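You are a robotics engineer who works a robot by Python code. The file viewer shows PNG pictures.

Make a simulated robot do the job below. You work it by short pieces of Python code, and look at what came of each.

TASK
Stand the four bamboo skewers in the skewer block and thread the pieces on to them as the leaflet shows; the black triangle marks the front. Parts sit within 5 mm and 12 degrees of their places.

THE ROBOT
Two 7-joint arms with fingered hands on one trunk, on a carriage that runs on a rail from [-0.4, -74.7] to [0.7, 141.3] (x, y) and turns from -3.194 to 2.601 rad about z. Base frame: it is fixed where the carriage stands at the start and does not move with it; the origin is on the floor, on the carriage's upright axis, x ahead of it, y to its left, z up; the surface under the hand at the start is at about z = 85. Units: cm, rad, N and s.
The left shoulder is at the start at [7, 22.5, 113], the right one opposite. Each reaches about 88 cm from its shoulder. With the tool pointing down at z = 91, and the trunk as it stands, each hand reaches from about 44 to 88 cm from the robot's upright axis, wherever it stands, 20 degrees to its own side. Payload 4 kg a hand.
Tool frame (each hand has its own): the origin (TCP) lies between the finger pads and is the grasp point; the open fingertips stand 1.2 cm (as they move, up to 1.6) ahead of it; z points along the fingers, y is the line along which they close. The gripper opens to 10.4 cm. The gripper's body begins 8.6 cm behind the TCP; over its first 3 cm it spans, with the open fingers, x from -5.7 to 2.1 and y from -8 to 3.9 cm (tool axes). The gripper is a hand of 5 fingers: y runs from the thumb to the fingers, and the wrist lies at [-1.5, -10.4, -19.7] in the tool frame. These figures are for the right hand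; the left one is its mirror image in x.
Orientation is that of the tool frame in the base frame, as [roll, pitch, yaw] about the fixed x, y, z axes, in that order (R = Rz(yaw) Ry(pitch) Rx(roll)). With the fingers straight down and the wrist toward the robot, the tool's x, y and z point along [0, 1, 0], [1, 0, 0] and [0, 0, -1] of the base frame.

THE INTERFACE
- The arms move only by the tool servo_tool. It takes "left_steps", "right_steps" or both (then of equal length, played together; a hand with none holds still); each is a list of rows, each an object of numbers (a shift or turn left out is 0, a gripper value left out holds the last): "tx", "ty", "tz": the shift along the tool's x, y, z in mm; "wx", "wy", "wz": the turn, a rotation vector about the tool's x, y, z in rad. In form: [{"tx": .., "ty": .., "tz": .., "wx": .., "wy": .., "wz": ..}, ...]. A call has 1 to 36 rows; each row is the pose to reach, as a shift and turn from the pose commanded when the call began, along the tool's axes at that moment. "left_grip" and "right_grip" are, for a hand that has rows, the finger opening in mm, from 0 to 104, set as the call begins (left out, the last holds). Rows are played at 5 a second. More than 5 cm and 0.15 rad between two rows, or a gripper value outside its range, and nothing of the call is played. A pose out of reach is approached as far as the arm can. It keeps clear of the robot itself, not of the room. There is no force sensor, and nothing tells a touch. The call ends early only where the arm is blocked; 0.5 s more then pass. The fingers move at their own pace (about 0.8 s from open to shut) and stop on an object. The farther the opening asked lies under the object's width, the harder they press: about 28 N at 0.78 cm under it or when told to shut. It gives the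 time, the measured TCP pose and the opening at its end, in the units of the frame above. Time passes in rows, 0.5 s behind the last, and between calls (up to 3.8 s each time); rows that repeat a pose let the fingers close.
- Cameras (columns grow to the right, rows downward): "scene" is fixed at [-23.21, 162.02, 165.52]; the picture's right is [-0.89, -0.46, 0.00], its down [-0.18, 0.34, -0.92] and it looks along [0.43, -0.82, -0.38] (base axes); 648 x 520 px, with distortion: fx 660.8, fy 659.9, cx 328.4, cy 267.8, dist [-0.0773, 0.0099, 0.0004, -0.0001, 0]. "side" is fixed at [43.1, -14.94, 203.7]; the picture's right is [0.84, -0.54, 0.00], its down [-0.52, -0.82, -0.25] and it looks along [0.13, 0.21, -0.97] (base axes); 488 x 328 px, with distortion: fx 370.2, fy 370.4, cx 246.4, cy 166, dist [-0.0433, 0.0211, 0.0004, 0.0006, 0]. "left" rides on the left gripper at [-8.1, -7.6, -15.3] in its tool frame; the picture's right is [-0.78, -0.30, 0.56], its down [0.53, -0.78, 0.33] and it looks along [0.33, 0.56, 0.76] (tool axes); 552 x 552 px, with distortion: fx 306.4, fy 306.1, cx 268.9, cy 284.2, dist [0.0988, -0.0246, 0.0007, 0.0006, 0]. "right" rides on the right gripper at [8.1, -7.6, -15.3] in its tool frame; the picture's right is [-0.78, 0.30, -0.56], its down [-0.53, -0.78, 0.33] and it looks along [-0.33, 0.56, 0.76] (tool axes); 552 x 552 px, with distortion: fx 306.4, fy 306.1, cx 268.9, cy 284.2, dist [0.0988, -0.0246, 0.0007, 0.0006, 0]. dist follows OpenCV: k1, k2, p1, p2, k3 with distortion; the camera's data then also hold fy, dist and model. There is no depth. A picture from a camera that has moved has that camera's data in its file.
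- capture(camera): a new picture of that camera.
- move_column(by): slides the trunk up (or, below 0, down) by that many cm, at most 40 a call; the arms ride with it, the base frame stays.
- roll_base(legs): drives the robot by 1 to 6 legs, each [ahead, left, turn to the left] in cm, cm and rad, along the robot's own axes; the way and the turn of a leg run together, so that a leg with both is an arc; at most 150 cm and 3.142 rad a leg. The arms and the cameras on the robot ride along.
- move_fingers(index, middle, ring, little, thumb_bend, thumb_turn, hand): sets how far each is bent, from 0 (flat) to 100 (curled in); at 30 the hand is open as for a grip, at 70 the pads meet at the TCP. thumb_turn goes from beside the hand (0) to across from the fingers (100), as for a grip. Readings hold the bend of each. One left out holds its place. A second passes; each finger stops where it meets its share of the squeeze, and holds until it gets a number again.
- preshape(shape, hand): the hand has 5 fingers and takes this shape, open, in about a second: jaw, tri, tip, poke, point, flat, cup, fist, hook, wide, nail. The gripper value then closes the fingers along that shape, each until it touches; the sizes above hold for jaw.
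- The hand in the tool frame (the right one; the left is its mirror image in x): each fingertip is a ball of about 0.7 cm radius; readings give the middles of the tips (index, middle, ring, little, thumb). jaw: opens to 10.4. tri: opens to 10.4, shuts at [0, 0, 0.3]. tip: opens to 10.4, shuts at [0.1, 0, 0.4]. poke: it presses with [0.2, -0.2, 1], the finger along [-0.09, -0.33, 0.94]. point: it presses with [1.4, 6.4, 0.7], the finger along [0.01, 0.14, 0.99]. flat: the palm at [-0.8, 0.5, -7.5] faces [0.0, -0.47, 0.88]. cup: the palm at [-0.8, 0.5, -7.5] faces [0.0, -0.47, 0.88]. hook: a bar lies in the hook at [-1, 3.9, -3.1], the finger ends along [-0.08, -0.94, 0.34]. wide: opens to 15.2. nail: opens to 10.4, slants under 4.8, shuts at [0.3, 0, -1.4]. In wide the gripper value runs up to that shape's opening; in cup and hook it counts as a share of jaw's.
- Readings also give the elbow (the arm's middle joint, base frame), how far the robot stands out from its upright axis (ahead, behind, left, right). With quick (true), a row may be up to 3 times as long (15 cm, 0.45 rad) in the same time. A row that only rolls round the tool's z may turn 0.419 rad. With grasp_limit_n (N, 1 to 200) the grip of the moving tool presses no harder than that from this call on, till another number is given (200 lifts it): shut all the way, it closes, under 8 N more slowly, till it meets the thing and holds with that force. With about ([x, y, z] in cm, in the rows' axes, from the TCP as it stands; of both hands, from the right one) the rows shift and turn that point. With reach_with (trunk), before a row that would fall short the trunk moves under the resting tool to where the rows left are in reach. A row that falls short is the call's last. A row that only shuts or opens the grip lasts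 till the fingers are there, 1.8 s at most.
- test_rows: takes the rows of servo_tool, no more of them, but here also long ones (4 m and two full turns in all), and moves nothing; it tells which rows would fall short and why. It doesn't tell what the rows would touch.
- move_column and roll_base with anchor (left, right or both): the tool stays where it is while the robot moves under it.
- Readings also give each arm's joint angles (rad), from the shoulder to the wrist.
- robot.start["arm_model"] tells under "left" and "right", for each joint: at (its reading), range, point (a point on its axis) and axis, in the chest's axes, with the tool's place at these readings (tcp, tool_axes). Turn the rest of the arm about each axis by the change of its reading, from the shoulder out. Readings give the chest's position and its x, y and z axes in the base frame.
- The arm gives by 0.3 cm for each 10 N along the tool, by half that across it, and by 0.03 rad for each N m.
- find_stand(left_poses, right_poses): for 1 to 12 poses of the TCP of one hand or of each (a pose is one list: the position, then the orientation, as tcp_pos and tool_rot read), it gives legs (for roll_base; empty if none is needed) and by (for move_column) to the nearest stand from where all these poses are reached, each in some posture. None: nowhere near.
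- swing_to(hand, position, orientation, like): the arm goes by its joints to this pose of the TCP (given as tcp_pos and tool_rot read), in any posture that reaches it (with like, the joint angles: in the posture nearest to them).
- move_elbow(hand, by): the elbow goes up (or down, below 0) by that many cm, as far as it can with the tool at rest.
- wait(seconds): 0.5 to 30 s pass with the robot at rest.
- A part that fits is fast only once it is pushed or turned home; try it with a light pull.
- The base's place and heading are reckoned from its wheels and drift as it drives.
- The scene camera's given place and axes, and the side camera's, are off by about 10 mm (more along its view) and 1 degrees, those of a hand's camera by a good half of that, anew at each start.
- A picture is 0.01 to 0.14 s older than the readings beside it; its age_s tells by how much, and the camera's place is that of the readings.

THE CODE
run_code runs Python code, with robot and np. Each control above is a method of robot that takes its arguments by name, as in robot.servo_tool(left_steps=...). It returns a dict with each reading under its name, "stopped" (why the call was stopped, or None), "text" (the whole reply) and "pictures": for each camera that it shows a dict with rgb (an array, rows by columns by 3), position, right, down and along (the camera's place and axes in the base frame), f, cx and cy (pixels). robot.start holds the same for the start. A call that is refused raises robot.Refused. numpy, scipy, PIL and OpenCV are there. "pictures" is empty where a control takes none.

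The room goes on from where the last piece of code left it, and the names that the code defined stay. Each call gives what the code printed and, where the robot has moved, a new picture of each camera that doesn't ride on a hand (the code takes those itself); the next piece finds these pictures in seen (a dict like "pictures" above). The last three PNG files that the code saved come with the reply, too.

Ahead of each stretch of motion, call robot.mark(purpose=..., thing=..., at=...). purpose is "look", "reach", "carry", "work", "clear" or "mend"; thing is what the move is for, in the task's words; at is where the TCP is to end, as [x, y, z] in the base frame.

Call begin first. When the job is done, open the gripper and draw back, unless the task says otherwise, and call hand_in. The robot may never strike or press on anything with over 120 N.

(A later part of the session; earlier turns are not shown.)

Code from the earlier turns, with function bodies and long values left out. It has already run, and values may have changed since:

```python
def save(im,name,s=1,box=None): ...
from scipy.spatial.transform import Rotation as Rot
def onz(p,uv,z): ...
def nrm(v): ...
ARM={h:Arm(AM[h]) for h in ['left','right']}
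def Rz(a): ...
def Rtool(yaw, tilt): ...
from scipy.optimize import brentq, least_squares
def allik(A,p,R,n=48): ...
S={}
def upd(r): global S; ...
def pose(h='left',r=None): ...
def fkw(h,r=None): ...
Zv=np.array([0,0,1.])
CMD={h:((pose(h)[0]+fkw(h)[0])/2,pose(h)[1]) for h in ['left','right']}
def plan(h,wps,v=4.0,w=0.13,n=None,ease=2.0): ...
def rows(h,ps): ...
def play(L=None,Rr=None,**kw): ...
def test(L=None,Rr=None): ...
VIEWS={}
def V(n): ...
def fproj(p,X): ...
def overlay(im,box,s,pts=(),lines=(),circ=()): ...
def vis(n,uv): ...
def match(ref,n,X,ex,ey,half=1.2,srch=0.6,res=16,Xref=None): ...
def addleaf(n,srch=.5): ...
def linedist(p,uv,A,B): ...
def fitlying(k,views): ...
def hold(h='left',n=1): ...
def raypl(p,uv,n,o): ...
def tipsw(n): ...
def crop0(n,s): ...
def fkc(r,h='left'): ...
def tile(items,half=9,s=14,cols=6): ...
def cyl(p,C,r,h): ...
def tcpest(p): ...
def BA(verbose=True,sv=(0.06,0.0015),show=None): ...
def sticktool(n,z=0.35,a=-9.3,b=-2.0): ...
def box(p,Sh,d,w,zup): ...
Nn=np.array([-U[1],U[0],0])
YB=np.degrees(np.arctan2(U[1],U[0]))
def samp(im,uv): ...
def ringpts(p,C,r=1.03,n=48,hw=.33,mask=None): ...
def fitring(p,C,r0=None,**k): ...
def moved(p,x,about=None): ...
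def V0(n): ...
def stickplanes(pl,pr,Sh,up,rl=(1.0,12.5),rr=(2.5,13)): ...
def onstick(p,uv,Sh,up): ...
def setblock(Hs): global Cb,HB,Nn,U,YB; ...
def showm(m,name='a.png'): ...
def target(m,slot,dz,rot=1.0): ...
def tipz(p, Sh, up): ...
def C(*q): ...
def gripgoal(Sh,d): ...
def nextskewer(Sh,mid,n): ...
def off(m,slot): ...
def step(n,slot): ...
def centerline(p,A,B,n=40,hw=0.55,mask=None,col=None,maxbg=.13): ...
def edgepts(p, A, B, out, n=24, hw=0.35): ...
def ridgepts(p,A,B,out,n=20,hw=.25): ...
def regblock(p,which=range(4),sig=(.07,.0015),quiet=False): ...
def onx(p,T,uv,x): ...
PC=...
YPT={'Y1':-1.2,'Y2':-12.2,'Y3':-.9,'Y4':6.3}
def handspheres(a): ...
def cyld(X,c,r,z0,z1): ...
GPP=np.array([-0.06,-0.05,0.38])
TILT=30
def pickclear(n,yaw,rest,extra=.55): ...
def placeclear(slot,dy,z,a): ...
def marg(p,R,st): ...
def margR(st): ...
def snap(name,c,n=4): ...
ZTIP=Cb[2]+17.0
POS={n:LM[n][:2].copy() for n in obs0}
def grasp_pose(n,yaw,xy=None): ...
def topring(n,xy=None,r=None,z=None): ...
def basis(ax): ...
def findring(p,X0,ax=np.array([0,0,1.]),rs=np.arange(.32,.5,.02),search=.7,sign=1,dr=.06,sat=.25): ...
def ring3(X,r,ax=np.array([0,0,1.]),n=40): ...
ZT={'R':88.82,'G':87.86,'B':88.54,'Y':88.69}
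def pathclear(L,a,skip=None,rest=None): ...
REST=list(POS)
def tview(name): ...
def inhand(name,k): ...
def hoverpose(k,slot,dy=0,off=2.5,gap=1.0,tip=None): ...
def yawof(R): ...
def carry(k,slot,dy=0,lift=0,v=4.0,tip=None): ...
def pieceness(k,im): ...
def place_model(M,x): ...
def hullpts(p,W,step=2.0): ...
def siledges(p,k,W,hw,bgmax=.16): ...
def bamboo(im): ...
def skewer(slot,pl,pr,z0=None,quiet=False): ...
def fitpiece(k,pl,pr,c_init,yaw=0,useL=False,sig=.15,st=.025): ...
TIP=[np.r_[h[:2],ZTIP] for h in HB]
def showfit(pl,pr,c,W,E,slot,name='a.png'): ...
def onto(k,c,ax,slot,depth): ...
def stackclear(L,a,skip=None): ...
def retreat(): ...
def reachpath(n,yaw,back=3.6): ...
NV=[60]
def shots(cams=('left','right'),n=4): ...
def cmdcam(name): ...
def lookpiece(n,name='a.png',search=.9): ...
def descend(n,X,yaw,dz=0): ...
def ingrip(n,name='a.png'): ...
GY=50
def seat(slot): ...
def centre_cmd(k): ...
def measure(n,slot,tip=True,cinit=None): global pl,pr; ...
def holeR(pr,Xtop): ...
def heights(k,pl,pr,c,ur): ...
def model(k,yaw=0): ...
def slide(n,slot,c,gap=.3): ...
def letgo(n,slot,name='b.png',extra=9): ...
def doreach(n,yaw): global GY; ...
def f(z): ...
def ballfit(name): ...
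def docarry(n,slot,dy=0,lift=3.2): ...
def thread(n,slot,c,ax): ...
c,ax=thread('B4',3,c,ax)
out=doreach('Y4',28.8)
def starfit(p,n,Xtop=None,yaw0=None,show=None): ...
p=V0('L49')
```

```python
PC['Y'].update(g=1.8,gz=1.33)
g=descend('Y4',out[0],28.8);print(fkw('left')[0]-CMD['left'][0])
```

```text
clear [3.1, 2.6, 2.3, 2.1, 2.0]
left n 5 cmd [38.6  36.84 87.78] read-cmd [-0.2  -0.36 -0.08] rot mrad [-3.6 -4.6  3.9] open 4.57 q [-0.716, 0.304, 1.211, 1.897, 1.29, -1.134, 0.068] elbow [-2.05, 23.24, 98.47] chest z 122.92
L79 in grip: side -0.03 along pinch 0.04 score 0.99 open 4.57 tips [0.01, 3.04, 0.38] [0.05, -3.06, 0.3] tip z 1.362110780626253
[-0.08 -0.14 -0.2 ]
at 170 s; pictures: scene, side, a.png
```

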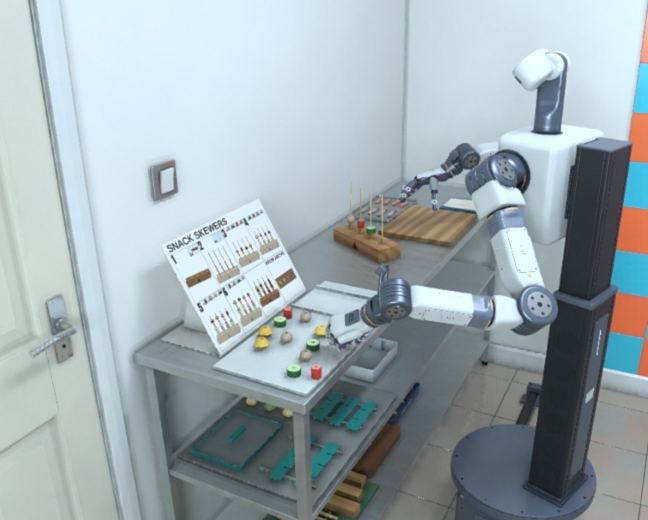

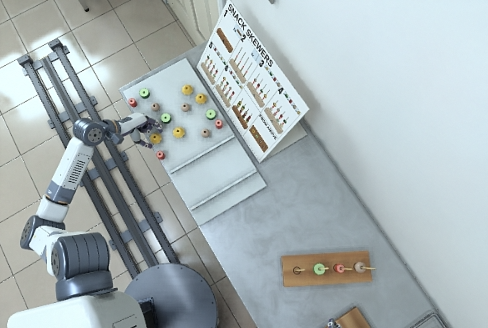

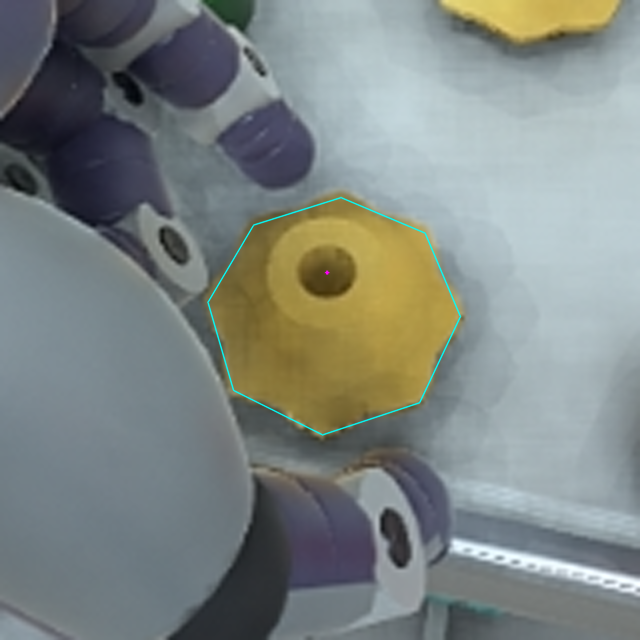

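```python
play(hold(),left_grip=0,grasp_limit_n=3.5);g=ingrip('Y4','b.png')
```

```text
left n 1 cmd [38.6  36.84 87.78] read-cmd [-0.2  -0.37 -0.09] rot mrad [-3.6 -4.6  3.9] open 2.72 q [-0.717, 0.304, 1.21, 1.897, 1.29, -1.134, 0.068] elbow [-2.05, 23.24, 98.47] chest z 122.92
L80 in grip: side -0.08 along pinch -0.19 score 1.00 open 2.72 tips [-0.02, 1.77, 0.35] [0.03, -2.13, 0.3] tip z 1.3521107806262478
at 172 s; pictures: scene, side, b.png
```

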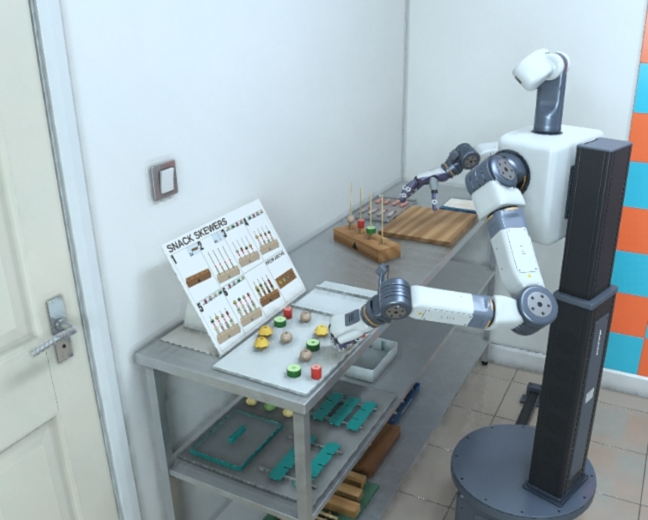

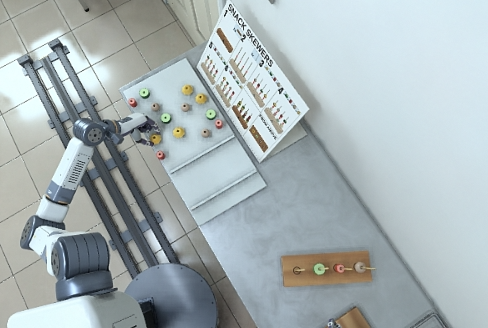

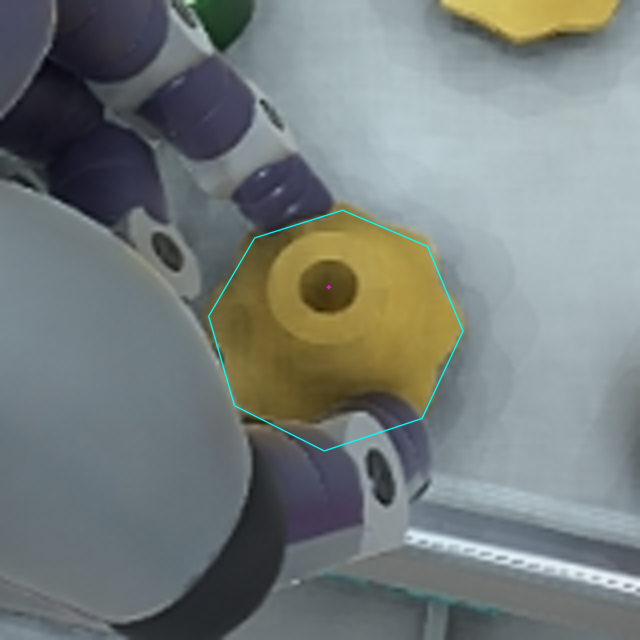

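```python
t,R=CMD['left']
robot.mark(purpose='carry',thing='yellow piece',at=[float(x) for x in np.r_[HB[0][:2],93.7]])
play([(t+[0,0,.3],R),(t+[.2,-.05,.8],R),(t+[.5,-.1,1.3],R)]);g=ingrip('Y4','b.png')
def worldish(name,yaw=0):
    # left picture in a frame that has the tool at Rtool(yaw), TCP at the origin
    q=tview(name);R=Rtool(yaw,TILT)
    for k in ('right','down','along','position'): q[k]=R@q[k]
    return q,R
def ytilt(name,n):
    q,R=worldish(name,GY);X,r,s=findring(q,R@GPP+Zv*1.32,rs=np.array([.42,.44]),search=.8,sat=.12)
    y=pieceness('Y',q['rgb']);th=np.radians(np.arange(0,360,3.));g=np.linspace(1.35,2.5,58);C=X-Zv*1.32
    P=C+g[None,:,None]*np.c_[np.cos(th),np.sin(th),0*th][:,None];uv=fproj(q,P).reshape(len(th),len(g),2);a=samp(y,uv);rgb=samp(q['rgb'].astype(np.float32),uv);pts=[]
    for i in range(len(th)):
        dp=abs((np.degrees(th[i])-GY+90)%180-90)
        if dp<30 or a[i,:4].mean()<.35 or a[i,-4:].mean()>.12 or rgb[i,-4:].mean()<60: continue
        j=np.where(a[i]>(a[i,:8].mean()+a[i,-4:].mean())/2)[0].max();pts.append(uv[i,j])
    pts=np.array(pts)
    def f(z):
        Q=onz(q,pts,C[2])[:,:2]-C[:2]-z[:2];ph=np.radians(np.abs((np.degrees(np.arctan2(Q[:,1],Q[:,0]))-z[2]+22.5)%45-22.5));rr=np.linalg.norm(Q,axis=1)
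        A=np.array([2.05,0])*z[3];B=1.8*z[3]*np.array([np.cos(np.pi/8),np.sin(np.pi/8)]);nn=nrm(np.array([(B-A)[1],-(B-A)[0]]))
        return ((np.c_[rr*np.cos(ph),rr*np.sin(ph)]-A)@nn)/.03
    r=least_squares(f,[0,0,YPT[n],1],loss='soft_l1');l=-Rz(-np.radians(GY))[:2,:2]@r.x[:2]/1.32
    print(name,'lean along pinch, side (deg)',np.degrees(l).round(1),'yaw',r.x[2].round(1),'scale',r.x[3].round(3),len(pts),r.fun.std().round(2));return l,r.x[2]
for nm in ('L79','L80','L%d'%NV[0]): ytilt(nm,'Y4')
```

```text
left n 3 cmd [39.1  36.74 89.08] read-cmd [-0.1  -0.1  -0.19] rot mrad [-3.6 -4.6  3.9] open 2.73 q [-0.721, 0.326, 1.222, 1.913, 1.288, -1.15, 0.103] elbow [-1.99, 23.92, 98.62] chest z 122.92
L81 in grip: side -0.09 along pinch -0.18 score 1.00 open 2.73 tips [-0.02, 1.77, 0.35] [0.03, -2.13, 0.3] tip z 2.5521107806262506
L79 lean along pinch, side (deg) [-1.   0.2] yaw 6.1 scale 0.996 80 0.55
L80 lean along pinch, side (deg) [-1.7 -0. ] yaw 7.9 scale 0.996 78 1.39
L81 lean along pinch, side (deg) [-2.9 -0.5] yaw 7.9 scale 0.991 78 1.21
at 173 s; pictures: scene, side, b.png
```

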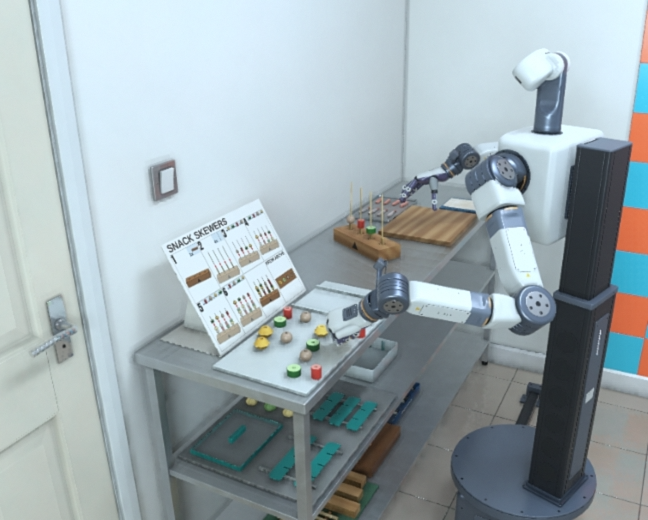

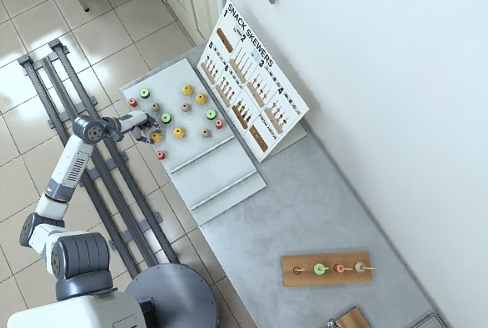

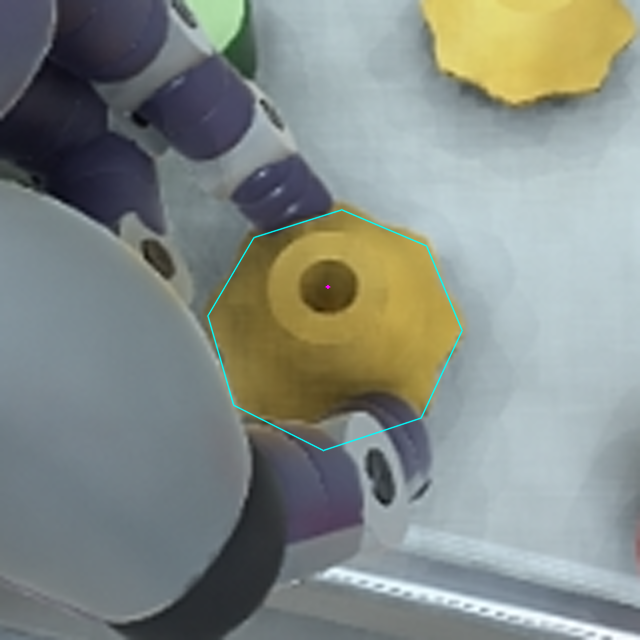

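```python
def retreat():
    t,R=CMD['left'];d=nrm(R[:,0]*[1,1,0]);return plan('left',[(t+d*3.2+Zv*.5,R),(t+d*3.2+Nn*3.3+Zv*2,R)],v=2.2)
YPT['Y4']=7.9
TIP[0]=np.r_[HB[0][:2],ZTIP]+Nn*.45
if docarry('Y4',0,dy=21,lift=2.4): c,ax=measure('Y4',0);ytilt('L%d'%NV[0],'Y4')
```

```text
21 clear [3.2, 4.0, 5.0, 6.7, 8.7] 3.0 piece [3.2, 3.4, 4.3, 6.1, 7.9, 9.0, 9.0]
left n 21 cmd [ 55.84 -20.76 109.41] read-cmd [-0.11 -0.02  0.03] rot mrad [-0.6 -1.3  4.4] open 2.72 q [-0.827, 2.431, 0.745, 2.103, 1.026, -0.597, 2.079] elbow [40.0, 19.21, 140.07] chest z 123.09
L82 in grip: side -0.07 along -0.15 score 0.98 open 2.72 reg [-0.03 -0.06  0.04] [ 0.02 -0.06 -0.06]
 tip 0 [ 54.54 -23.15 106.78] off U,N [-0.02  0.47] [(35, 0.06, -0.03), (34, 0.03, -0.01)] cond [1.12 0.87]
 piece [ 55.49 -20.93 109.09] lean U,N deg [0.  0.5] edges [67] grow [-0.39  0.3 ] rms px 0.97 hole 0.97 [ 0.  -0.6]
  vs cmd [-0.26  0.06 -0.01]
L82 lean along pinch, side (deg) [-3.3  3.1] yaw 7.9 scale 1.029 37 0.82
at 178 s; pictures: scene, side, a.png
```

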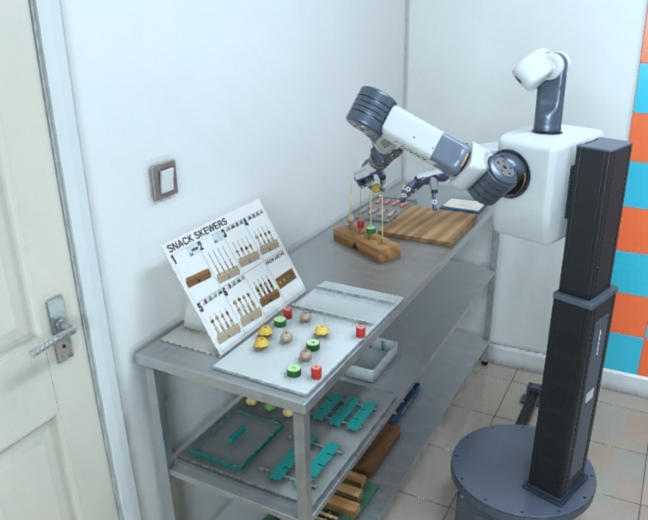

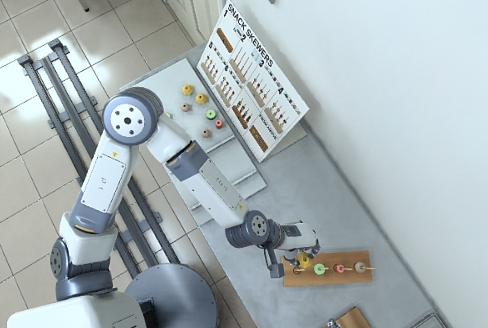

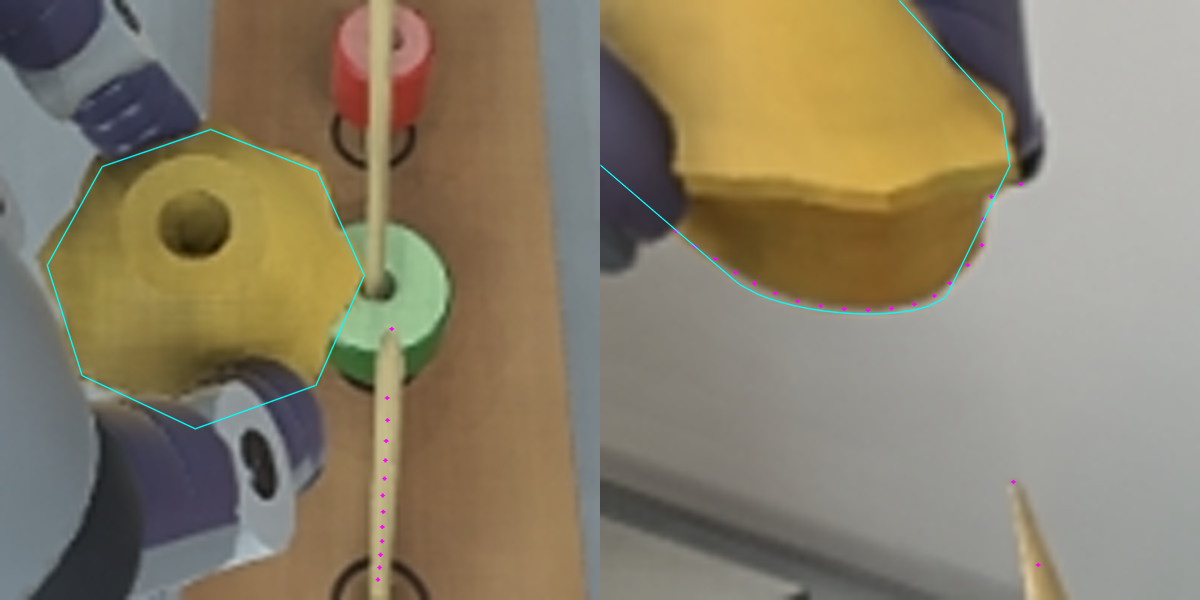

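```python
t,R=CMD['left'];ax=nrm(Zv-R[:,1]*.04);c=c+R[:,1]*.05
L=onto('Y',c,ax,0,2.95);dn=np.r_[HB[0][:2],93.4]-R@GPP
r=test(L+plan('left',[(L[-1][0],R),(dn,R)],v=2)[3:])
if 'every row is in reach' in r['text']: c,ax=thread('Y4',0,c,ax)
```

```text
left hand would fall short: row 16, 17 (row 16: joint 1, 2 at its end (1 is at the shoulder); short by 1.7 cm and 0.0 rad; another posture of the arm reaches the last pose; with reach_with the robot looks for a place from which the rows are in reach)
left fingertips at the last pose, as now bent (base frame): [[56.1, -23.9, 93.5], [54.5, -20.0, 98.1], [54.5, -18.2, 97.9], [54.6, -17.0, 97.8], [52.2, -23.3, 93.6]]
at 178 s; pictures: scene, side
```

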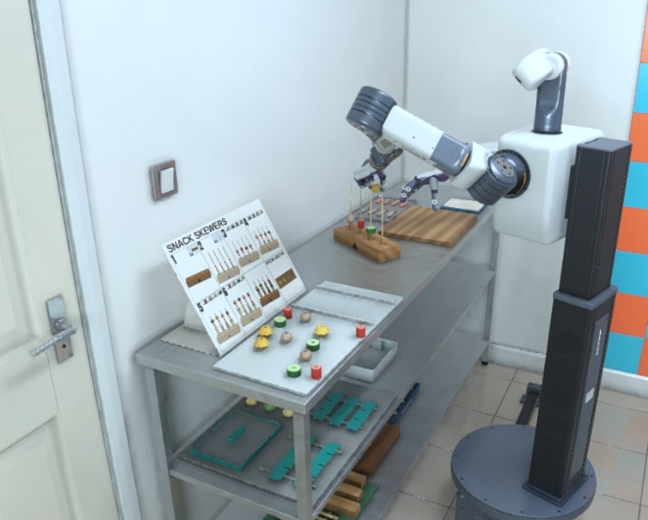

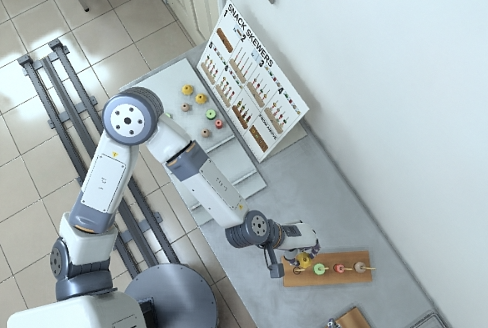

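```python
def sols(t,R,dz=0,n=72):
    Rc=Rot.from_matrix(np.array(S['chest axes']).T).as_matrix();pc=np.array(S['chest position'])+[0,0,dz]
    o=allik(ARM['left'],Rc.T@(t-pc),Rc.T@R,n)
    if o is None: return np.zeros((0,11))
    o=o[o[:,7]>0];o[:,8:]=o[:,8:]@Rc.T+pc;return o
R=CMD['left'][1]
for nm,t,R_,dz in (('now',CMD['left'][0],R,0),('seat',dn,R,0),('seat-4',dn,R,-4),('seat-6',dn,R,-6),('R2',*grasp_pose('R2',55),0)):
    o=sols(t,R_,dz,36);print(nm)
    for x in o[o[:,5]<.3]: print('  ',x[:7].round(2),'m',x[7].round(2),x[8:].round(0))
```

```text
now
   [ 0.66 -0.39  0.16  2.1  -0.09 -1.98  0.23] m 0.01 [ 29. -13.  99.]
   [ 0.64 -0.25  0.06  2.1   0.06 -1.98  0.4 ] m 0.02 [31. -9. 98.]
   [ 0.64 -0.1  -0.03  2.1   0.2  -1.96  0.57] m 0.04 [33. -4. 97.]
   [ 0.65  0.05 -0.13  2.1   0.34 -1.92  0.73] m 0.08 [35.  0. 97.]
   [ 0.67  0.19 -0.22  2.1   0.47 -1.86  0.88] m 0.15 [37.  5. 98.]
   [ 0.72  0.33 -0.33  2.1   0.58 -1.78  1.02] m 0.22 [ 38.   9. 100.]
   [ 0.78  0.47 -0.44  2.1   0.68 -1.69  1.15] m 0.32 [ 40.  13. 102.]
   [ 0.86  0.6  -0.58  2.1   0.77 -1.59  1.26] m 0.41 [ 41.  16. 106.]
   [ 0.97  0.71 -0.75  2.1   0.85 -1.47  1.37] m 0.41 [ 42.  19. 109.]
   [ 1.13  0.81 -0.94  2.1   0.91 -1.36  1.47] m 0.41 [ 43.  21. 114.]
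   [ 1.32  0.88 -1.19  2.1   0.96 -1.23  1.57] m 0.41 [ 43.  23. 118.]
   [ 1.55  0.92 -1.46  2.1   1.01 -1.1   1.66] m 0.41 [ 43.  23. 123.]
   [ 1.79  0.91 -1.75  2.1   1.04 -0.97  1.76] m 0.41 [ 42.  23. 128.]
   [ 2.02  0.87 -2.01  2.1   1.05 -0.83  1.86] m 0.41 [ 42.  23. 132.]
   [ 2.2   0.79 -2.25  2.1   1.05 -0.7   1.97] m 0.32 [ 41.  21. 137.]
   [ 2.34  0.69 -2.44  2.1   1.03 -0.56  2.1 ] m 0.13 [ 39.  19. 141.]
   [-1.13  2.27  1.13  2.1   1.05 -0.83  1.86] m 0.03 [ 42.  23. 132.]
   [-0.94  2.35  0.9   2.1   1.05 -0.7   1.97] m 0.21 [ 41.  21. 137.]
   [-0.8   2.45  0.71  2.1   1.03 -0.56  2.1 ] m 0.11 [ 39.  19. 141.]
seat
   [ 0.23 -0.31  0.02  2.03  0.04 -1.52  0.3 ] m 0.09 [19. -7. 92.]
   [ 0.24 -0.16 -0.07  2.03  0.11 -1.51  0.45] m 0.24 [21. -3. 91.]
   [ 0.25 -0.02 -0.17  2.03  0.19 -1.49  0.6 ] m 0.38 [23.  2. 91.]
   [ 0.28  0.12 -0.27  2.03  0.26 -1.45  0.75] m 0.48 [26.  6. 91.]
   [ 0.33  0.26 -0.38  2.03  0.32 -1.41  0.89] m 0.48 [28.  9. 92.]
   [ 0.4   0.39 -0.5   2.03  0.38 -1.36  1.04] m 0.48 [31. 13. 94.]
   [ 0.48  0.51 -0.63  2.03  0.43 -1.3   1.18] m 0.48 [33. 16. 97.]
   [ 0.59  0.62 -0.79  2.03  0.48 -1.23  1.33] m 0.48 [ 36.  18. 100.]
   [ 0.73  0.71 -0.98  2.03  0.51 -1.16  1.47] m 0.48 [ 38.  20. 104.]
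   [ 0.91  0.78 -1.19  2.03  0.53 -1.08  1.62] m 0.48 [ 40.  21. 108.]
   [ 1.11  0.81 -1.44  2.03  0.54 -1.    1.77] m 0.48 [ 42.  21. 112.]
   [ 1.32  0.81 -1.69  2.03  0.53 -0.93  1.93] m 0.48 [ 44.  20. 117.]
   [ 1.52  0.78 -1.93  2.03  0.51 -0.85  2.1 ] m 0.48 [ 45.  19. 121.]
   [ 1.69  0.71 -2.15  2.03  0.47 -0.78  2.28] m 0.42 [ 46.  17. 125.]
   [ 1.83  0.63 -2.34  2.03  0.41 -0.71  2.49] m 0.23 [ 46.  15. 129.]
   [ 1.95  0.52 -2.5   2.03  0.32 -0.66  2.71] m 0.07 [ 46.  12. 133.]
seat-4
   [ 0.31 -0.29  0.    2.07  0.03 -1.64  0.35] m 0.11 [22. -7. 89.]
   [ 0.32 -0.14 -0.09  2.07  0.12 -1.63  0.5 ] m 0.26 [24. -3. 88.]
   [ 0.34 -0.   -0.19  2.07  0.21 -1.6   0.66] m 0.4 [26.  1. 88.]
   [ 0.37  0.14 -0.29  2.07  0.29 -1.57  0.8 ] m 0.44 [28.  5. 88.]
   [ 0.42  0.28 -0.39  2.07  0.37 -1.51  0.95] m 0.44 [31.  9. 90.]
   [ 0.49  0.41 -0.51  2.07  0.44 -1.45  1.09] m 0.44 [33. 13. 92.]
   [ 0.58  0.53 -0.65  2.07  0.5  -1.38  1.23] m 0.44 [36. 16. 95.]
   [ 0.7   0.64 -0.81  2.07  0.55 -1.31  1.37] m 0.44 [38. 18. 98.]
   [ 0.85  0.73 -1.    2.07  0.59 -1.22  1.5 ] m 0.44 [ 40.  20. 102.]
   [ 1.03  0.8  -1.22  2.07  0.62 -1.13  1.64] m 0.44 [ 42.  21. 107.]
   [ 1.23  0.83 -1.47  2.07  0.64 -1.04  1.78] m 0.44 [ 43.  21. 111.]
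   [ 1.45  0.83 -1.72  2.07  0.64 -0.95  1.93] m 0.44 [ 44.  21. 116.]
   [ 1.65  0.79 -1.97  2.07  0.63 -0.86  2.09] m 0.44 [ 45.  19. 120.]
   [ 1.83  0.72 -2.18  2.07  0.59 -0.77  2.26] m 0.38 [ 45.  18. 125.]
   [ 1.97  0.62 -2.37  2.07  0.52 -0.69  2.46] m 0.2 [ 45.  15. 129.]
   [ 2.08  0.51 -2.52  2.07  0.43 -0.62  2.68] m 0.04 [ 44.  12. 132.]
seat-6
   [ 0.36 -0.28 -0.01  2.09  0.03 -1.7   0.37] m 0.12 [23. -7. 87.]
   [ 0.37 -0.14 -0.1   2.09  0.13 -1.69  0.53] m 0.26 [25. -3. 86.]
   [ 0.39  0.01 -0.2   2.09  0.22 -1.66  0.68] m 0.35 [28.  1. 86.]
   [ 0.42  0.15 -0.29  2.09  0.31 -1.62  0.83] m 0.39 [30.  5. 87.]
   [ 0.47  0.29 -0.4   2.09  0.4  -1.57  0.98] m 0.43 [32.  9. 89.]
   [ 0.54  0.42 -0.52  2.09  0.47 -1.5   1.12] m 0.43 [35. 13. 91.]
   [ 0.63  0.54 -0.65  2.09  0.54 -1.42  1.25] m 0.43 [37. 16. 94.]
   [ 0.75  0.65 -0.82  2.09  0.6  -1.34  1.39] m 0.43 [39. 18. 98.]
   [ 0.9   0.74 -1.01  2.09  0.64 -1.25  1.52] m 0.43 [ 41.  20. 102.]
   [ 1.09  0.8  -1.23  2.09  0.67 -1.16  1.65] m 0.43 [ 42.  21. 106.]
   [ 1.3   0.84 -1.48  2.09  0.69 -1.06  1.78] m 0.43 [ 43.  21. 111.]
   [ 1.52  0.83 -1.74  2.09  0.7  -0.96  1.92] m 0.43 [ 44.  21. 115.]
   [ 1.72  0.79 -1.98  2.09  0.69 -0.86  2.07] m 0.43 [ 45.  20. 120.]
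   [ 1.89  0.72 -2.19  2.09  0.65 -0.76  2.24] m 0.37 [ 45.  18. 124.]
   [ 2.03  0.62 -2.38  2.09  0.59 -0.67  2.43] m 0.19 [ 44.  15. 129.]
   [ 2.15  0.51 -2.53  2.09  0.49 -0.59  2.66] m 0.04 [ 43.  12. 132.]
   [-1.11  2.52  0.77  2.09  0.59 -0.67  2.43] m 0.04 [ 44.  15. 129.]
R2
   [ 2.28  1.18  1.9   1.59 -1.07 -1.08 -1.7 ] m 0.66 [ 32.  33. 130.]
   [ 2.    1.13  2.03  1.59 -0.98 -1.19 -1.62] m 0.54 [ 35.  32. 128.]
   [ 1.77  1.07  2.11  1.59 -0.89 -1.29 -1.54] m 0.45 [ 37.  30. 125.]
   [ 1.57  1.01  2.16  1.59 -0.79 -1.39 -1.45] m 0.4 [ 39.  29. 122.]
   [ 1.39  0.94  2.18  1.59 -0.69 -1.47 -1.36] m 0.38 [ 40.  27. 119.]
   [ 1.23  0.87  2.18  1.59 -0.57 -1.55 -1.26] m 0.38 [ 40.  25. 115.]
   [ 1.08  0.8   2.17  1.59 -0.45 -1.61 -1.14] m 0.39 [ 40.  24. 112.]
   [ 0.94  0.73  2.14  1.59 -0.33 -1.66 -1.03] m 0.35 [ 39.  23. 108.]
   [ 0.81  0.67  2.1   1.59 -0.19 -1.69 -0.9 ] m 0.31 [ 38.  22. 105.]
   [ 0.67  0.61  2.05  1.59 -0.06 -1.71 -0.77] m 0.3 [ 35.  21. 102.]
   [ 0.54  0.56  2.    1.59  0.08 -1.71 -0.64] m 0.3 [33. 20. 99.]
   [ 0.41  0.51  1.94  1.59  0.21 -1.69 -0.52] m 0.32 [30. 20. 96.]
   [ 0.29  0.47  1.87  1.59  0.34 -1.66 -0.39] m 0.35 [26. 20. 95.]
   [ 0.16  0.44  1.81  1.59  0.47 -1.61 -0.27] m 0.4 [23. 20. 93.]
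   [ 0.02  0.41  1.73  1.59  0.59 -1.54 -0.16] m 0.47 [19. 20. 93.]
   [-0.11  0.4   1.66  1.59  0.7  -1.46 -0.06] m 0.54 [15. 21. 93.]
   [-0.24  0.39  1.58  1.59  0.8  -1.38  0.03] m 0.63 [11. 22. 93.]
   [-0.37  0.4   1.51  1.59  0.9  -1.28  0.12] m 0.73 [ 8. 23. 94.]
   [-0.5   0.41  1.43  1.59  0.99 -1.18  0.2 ] m 0.65 [ 5. 25. 96.]
   [-0.63  0.43  1.36  1.59  1.08 -1.06  0.27] m 0.52 [ 2. 26. 98.]
   [-0.76  0.46  1.29  1.59  1.16 -0.95  0.34] m 0.39 [ -0.  28. 101.]
   [-0.89  0.5   1.23  1.59  1.25 -0.83  0.4 ] m 0.26 [ -2.  30. 104.]
   [-1.02  0.54  1.16  1.59  1.33 -0.71  0.45] m 0.13 [ -3.  31. 108.]
   [-1.15  0.59  1.11  1.59  1.41 -0.58  0.49] m 0.0 [ -3.  33. 111.]
   [ 2.94  1.21  1.53  1.59 -1.24 -0.85 -1.82] m 0.02 [ 26.  36. 133.]
   [ 2.6   1.21  1.73  1.59 -1.15 -0.96 -1.76] m 0.37 [ 29.  35. 132.]
   [-0.86  1.96 -1.24  1.59 -1.07 -1.08 -1.7 ] m 0.29 [ 32.  33. 130.]
   [-1.14  2.01 -1.11  1.59 -0.98 -1.19 -1.62] m 0.01 [ 35.  32. 128.]
   [ 1.99  2.55 -2.03  1.59  1.41 -0.58  0.49] m 0.02 [ -3.  33. 111.]
   [ 1.86  2.49 -2.08  1.59  1.5  -0.45  0.52] m 0.07 [ -3.  34. 115.]
   [ 1.73  2.43 -2.13  1.59  1.62 -0.33  0.52] m 0.13 [ -2.  36. 118.]
   [ 1.59  2.37 -2.16  1.59  1.81 -0.2   0.45] m 0.2 [ -1.  37. 122.]
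   [ 1.45  2.3  -2.18  1.59  2.38 -0.09 -0.  ] m 0.27 [  2.  38. 125.]
   [ 1.29  2.23 -2.18  1.59 -2.24 -0.1  -1.55] m 0.34 [  4.  38. 127.]
   [ 1.12  2.16 -2.17  1.59 -1.78 -0.22 -1.9 ] m 0.39 [  7.  39. 130.]
   [ 0.93  2.09 -2.13  1.59 -1.6  -0.34 -1.96] m 0.43 [ 11.  39. 132.]
   [ 0.71  2.03 -2.06  1.59 -1.49 -0.47 -1.95] m 0.5 [ 14.  38. 133.]
   [ 0.45  1.98 -1.95  1.59 -1.4  -0.6  -1.92] m 0.59 [ 18.  38. 133.]
   [ 0.14  1.94 -1.8   1.59 -1.32 -0.72 -1.88] m 0.62 [ 22.  37. 133.]
   [-0.2   1.93 -1.61  1.59 -1.24 -0.85 -1.82] m 0.64 [ 26.  36. 133.]
   [-0.54  1.93 -1.41  1.59 -1.15 -0.96 -1.76] m 0.61 [ 29.  35. 132.]
   [ 1.59  2.37 -2.16  1.59 -1.33  0.2  -2.69] m 0.2 [ -1.  37. 122.]
   [ 1.29  2.23 -2.18  1.59  0.9   0.1   1.59] m 0.34 [  4.  38. 127.]
   [ 1.12  2.16 -2.17  1.59  1.37  0.22  1.24] m 0.39 [  7.  39. 130.]
at 178 s; pictures: none, as the robot has not moved
```

```python
def upm(t,R,dz=0):
    o=sols(t,R,dz,240);o=o[(o[:,1]>1.57)&(o[:,0]<0)&(o[:,5]<.3)];return (round(float(o[:,7].max()),2),o[o[:,7].argmax(),:7].round(2).tolist()) if len(o) else None
for dy in (21,0,-24):
    R_=Rtool(YB+dy,TILT)
    print(dy,[(z,(upm(np.r_[HB[0][:2],z]-R_@GPP,R_) or [None])[0]) for z in (106,102,99,97,95,93.4)])
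R=CMD['left'][1]
for dz in (-6,-8,-10,-12): print(dz,upm(dn,R,dz))
t=CMD['left'][0]
for z in (99,97,96,95):
    L2=plan('left',[(L[-1][0],R),(np.r_[dn[:2],z+.3],R)],v=2);print(z,robot.test_rows(left_steps=rows('left',L+L2[3:]))['text'].split('\n')[0])
```

```text
21 [(106, 0.12), (102, 0.08), (99, 0.04), (97, 0.01), (95, None), (93.4, None)]
0 [(106, 0.15), (102, 0.1), (99, 0.06), (97, 0.03), (95, 0.0), (93.4, None)]
-24 [(106, 0.1), (102, 0.06), (99, None), (97, None), (95, None), (93.4, None)]
-6 (0.04, [-1.1, 2.53, 0.76, 2.09, 0.59, -0.67, 2.44])
-8 (0.07, [-1.07, 2.5, 0.8, 2.1, 0.68, -0.68, 2.35])
-10 (0.1, [-1.05, 2.47, 0.84, 2.11, 0.77, -0.7, 2.26])
-12 (0.12, [-1.03, 2.44, 0.9, 2.11, 0.87, -0.72, 2.17])
99 every row is in reach
97 every row is in reach
96 every row is in reach
95 left hand would fall short: row 16 (row 16: joint 1, 2 at its end (1 is at the shoulder); short by 0.9 cm and 0.0 rad; another posture of the arm reaches the last pose; with reach_with the robot looks for a place from which the rows are in reach)
at 178 s; pictures: scene, side
```

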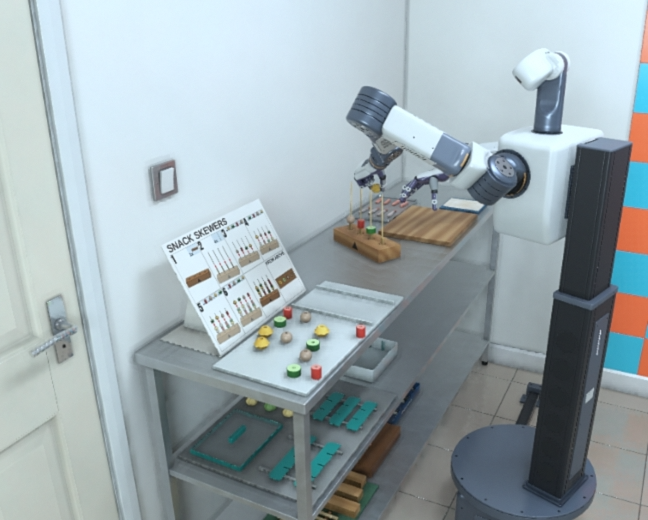

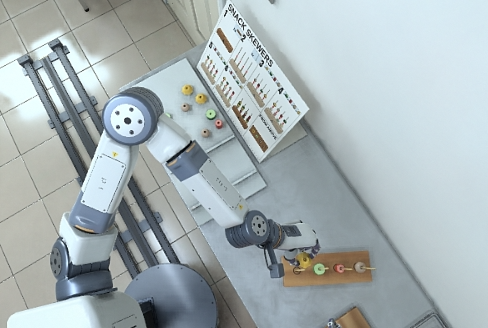

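```python
c,ax=thread('Y4',0,c,ax)
```

```text
left n 10 cmd [ 54.78 -22.97 105.47] read-cmd [-0.   -0.01  0.13] rot mrad [-0.6 -1.3  4.4] open 2.72 q [-0.969, 2.478, 0.805, 2.108, 0.84, -0.663, 2.244] elbow [42.16, 17.1, 137.45] chest z 123.09
L83 in grip: side -0.08 along -0.14 score 0.99 open 2.72 reg [-0.12 -0.08  0.02] [ 0.02 -0.06 -0.06]
 piece [ 54.47 -23.13 105.26] lean U,N deg [-0.8 -0.9] edges [57] grow [-0.24  0.3 ] rms px 0.78 hole 0.99 [-0.  -0.7]
  vs cmd [-0.22  0.07  0.1 ]
at 180 s; pictures: scene, side, a.png
```

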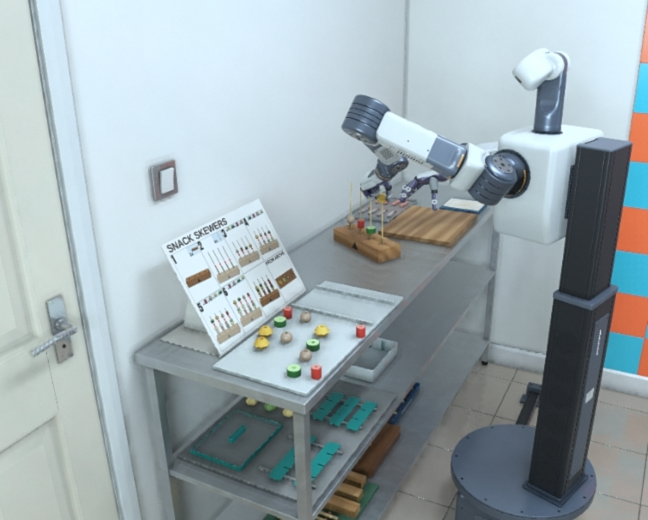

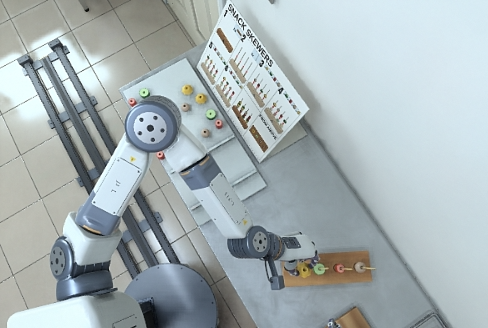

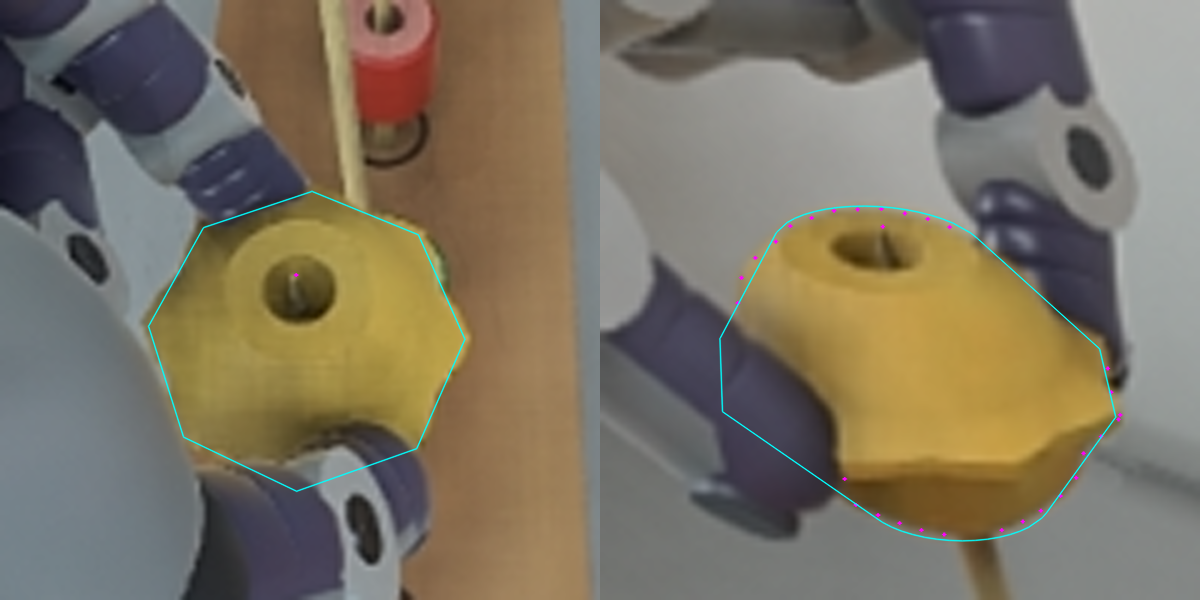

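```python
PC['Y'].update(h=2.6)
t,R=CMD['left'];tgt=np.r_[HB[0][:2],seat(0)+1.3+.4+7];d=tgt-c
L=plan('left',[(t+d,R)],v=1.6);r=test(L)
print(stackclear([(t+d-Zv*7,R)],2.9),placeclear(0,21,tgt[2]-7,2.9))
if 'every row is in reach' in r['text']:
    play(L)
    a,b=shots();pl=regblock(V0(a),quiet=True);Xh,_,s=findring(pl,tgt+Zv*1.3,rs=np.array([.42,.44]),sat=.12,search=.5);print(Xh-tgt,s)
    p0=pose('left')[0];p1=pose('right')[0]
    r=upd(robot.move_column(by=-7,anchor='right'));print(r['text'][:200]);print(pose('left')[0]-p0,pose('right')[0]-p1,S['chest position'])
    CMD['left']=(CMD['left'][0]-Zv*7,R)
    a,b=shots();save(np.hstack([overlay(VIEWS[a],(170,220,410,460),2.5),overlay(VIEWS[b],(40,150,240,350),3)]),'a.png')
```

```text
every row is in reach
left fingertips at the last pose, as now bent (base frame): [[56.4, -24.0, 100.5], [54.7, -20.0, 105.0], [54.7, -18.3, 104.8], [54.8, -17.0, 104.8], [52.4, -23.4, 100.6]]
[0.9] [np.float64(1.6), np.float64(2.6)]
left n 5 cmd [ 54.63 -23.41 100.69] read-cmd [-0.12 -0.08 -0.02] rot mrad [-0.6 -1.3  3.4] open 2.72 q [-1.127, 2.489, 0.831, 2.086, 0.654, -0.702, 2.34] elbow [44.07, 16.2, 133.84] chest z 123.09
[-0.01  0.    1.3 ] 0.8387067869166744
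time_s: 183.0
left_tcp_pos: [54.63, -23.51, 93.81]
left_tool_rot: [3.138, 0.524, 1.433]
left_opening: 2.72
left_shape: tip
left_bend: [61.0, 97.0, 99.0, 100.0, 59.0, 100.0]
left_fingertips: [[-0.02, 1
[ 0.12 -0.02 -6.86] [0.16 0.05 0.19] [-0.17, -13.54, 115.93]
at 183 s; pictures: scene, side, a.png
```

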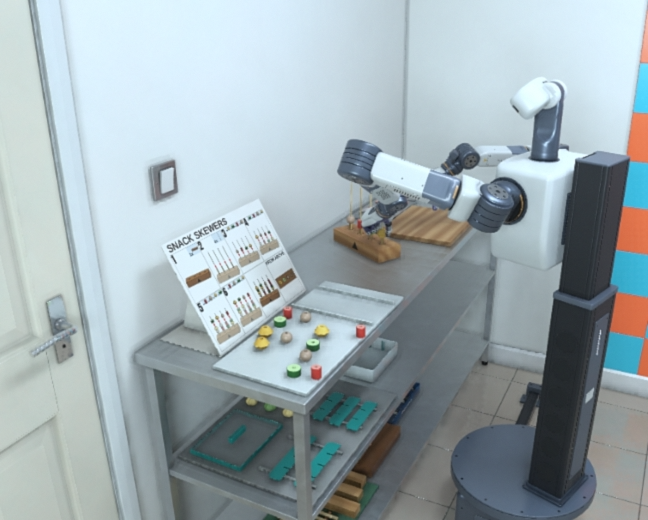

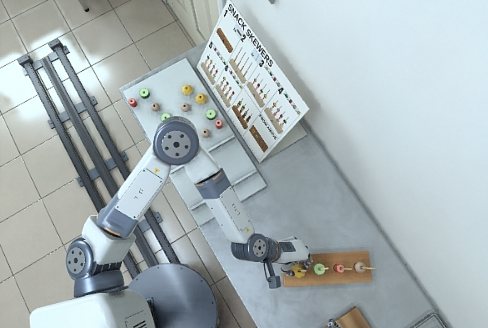

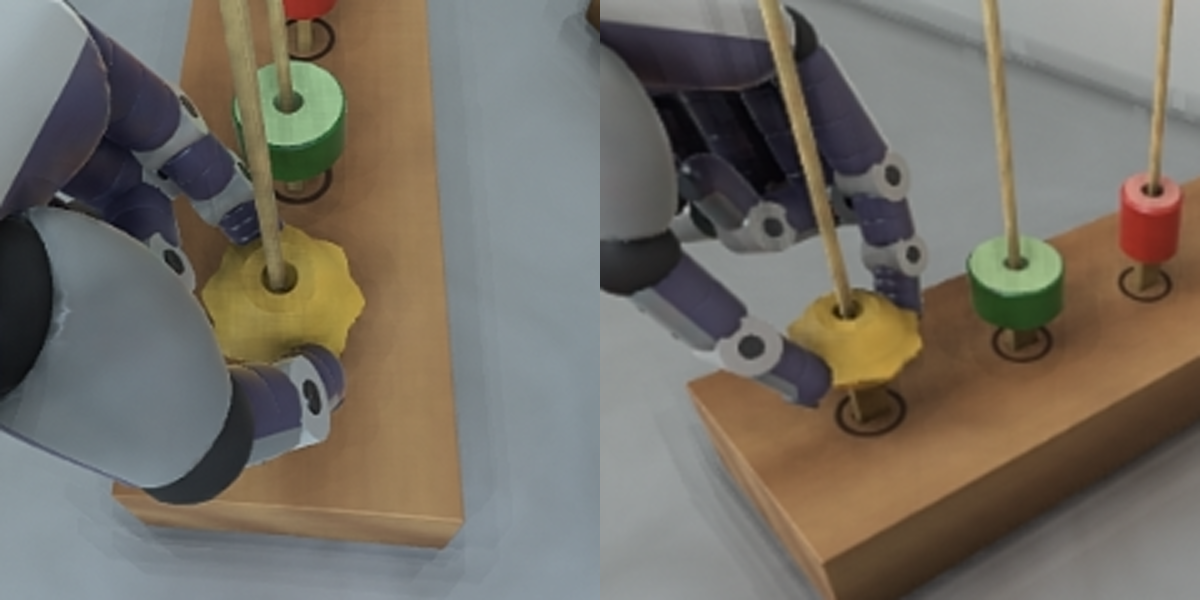

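```python
L=retreat();r=test(L);print(stackclear(L,2.95),pathclear(L,2.95))
if 'every row is in reach' in r['text']:
    letgo('Y4',0,extra=7)
    r=upd(robot.move_column(by=7,anchor='right'));CMD['left']=(CMD['left'][0]+Zv*7,CMD['left'][1]);print(pose()[0]-CMD['left'][0],S['chest position'],S['left_joint angles'])
    print([(y,round(pickclear('R2',y,REST),2)) for y in range(30,90,10)],[(y,round(pickclear('G3',y,REST),2)) for y in range(0,90,10)])
```

```text
every row is in reach
left fingertips at the last pose, as now bent (base frame): [[58.4, -17.9, 95.4], [56.7, -13.9, 100.0], [56.8, -12.2, 99.8], [56.9, -10.9, 99.7], [54.5, -17.3, 95.5]]
[1.4, 2.8, 4.5, 5.8, 6.4] [1.9, 2.7, 4.0, 5.1, 5.6]
left n 6 cmd [ 56.68 -17.36  95.69] read-cmd [ 0.03 -0.19  0.09] rot mrad [-0.8 -3.   3.4] open 4.4 q [-0.977, 2.327, 0.705, 2.11, 0.756, -0.572, 2.159] elbow [40.83, 21.85, 128.31] chest z 115.94
[ 0.08 -0.11  0.  ] [-0.0, -13.56, 122.77] [-0.969, 2.33, 0.696, 2.11, 0.757, -0.567, 2.164]
[(30, np.float64(0.53)), (40, np.float64(0.84)), (50, np.float64(1.19)), (60, np.float64(1.59)), (70, np.float64(2.02)), (80, np.float64(2.45))] [(0, np.float64(0.61)), (10, np.float64(0.2)), (20, np.float64(-0.18)), (30, np.float64(-0.33)), (40, np.float64(-0.25)), (50, np.float64(-0.03)), (60, np.float64(0.4)), (70, np.float64(0.53)), (80, np.float64(-0.22))]
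at 187 s; pictures: scene, side, b.png, c.png
```

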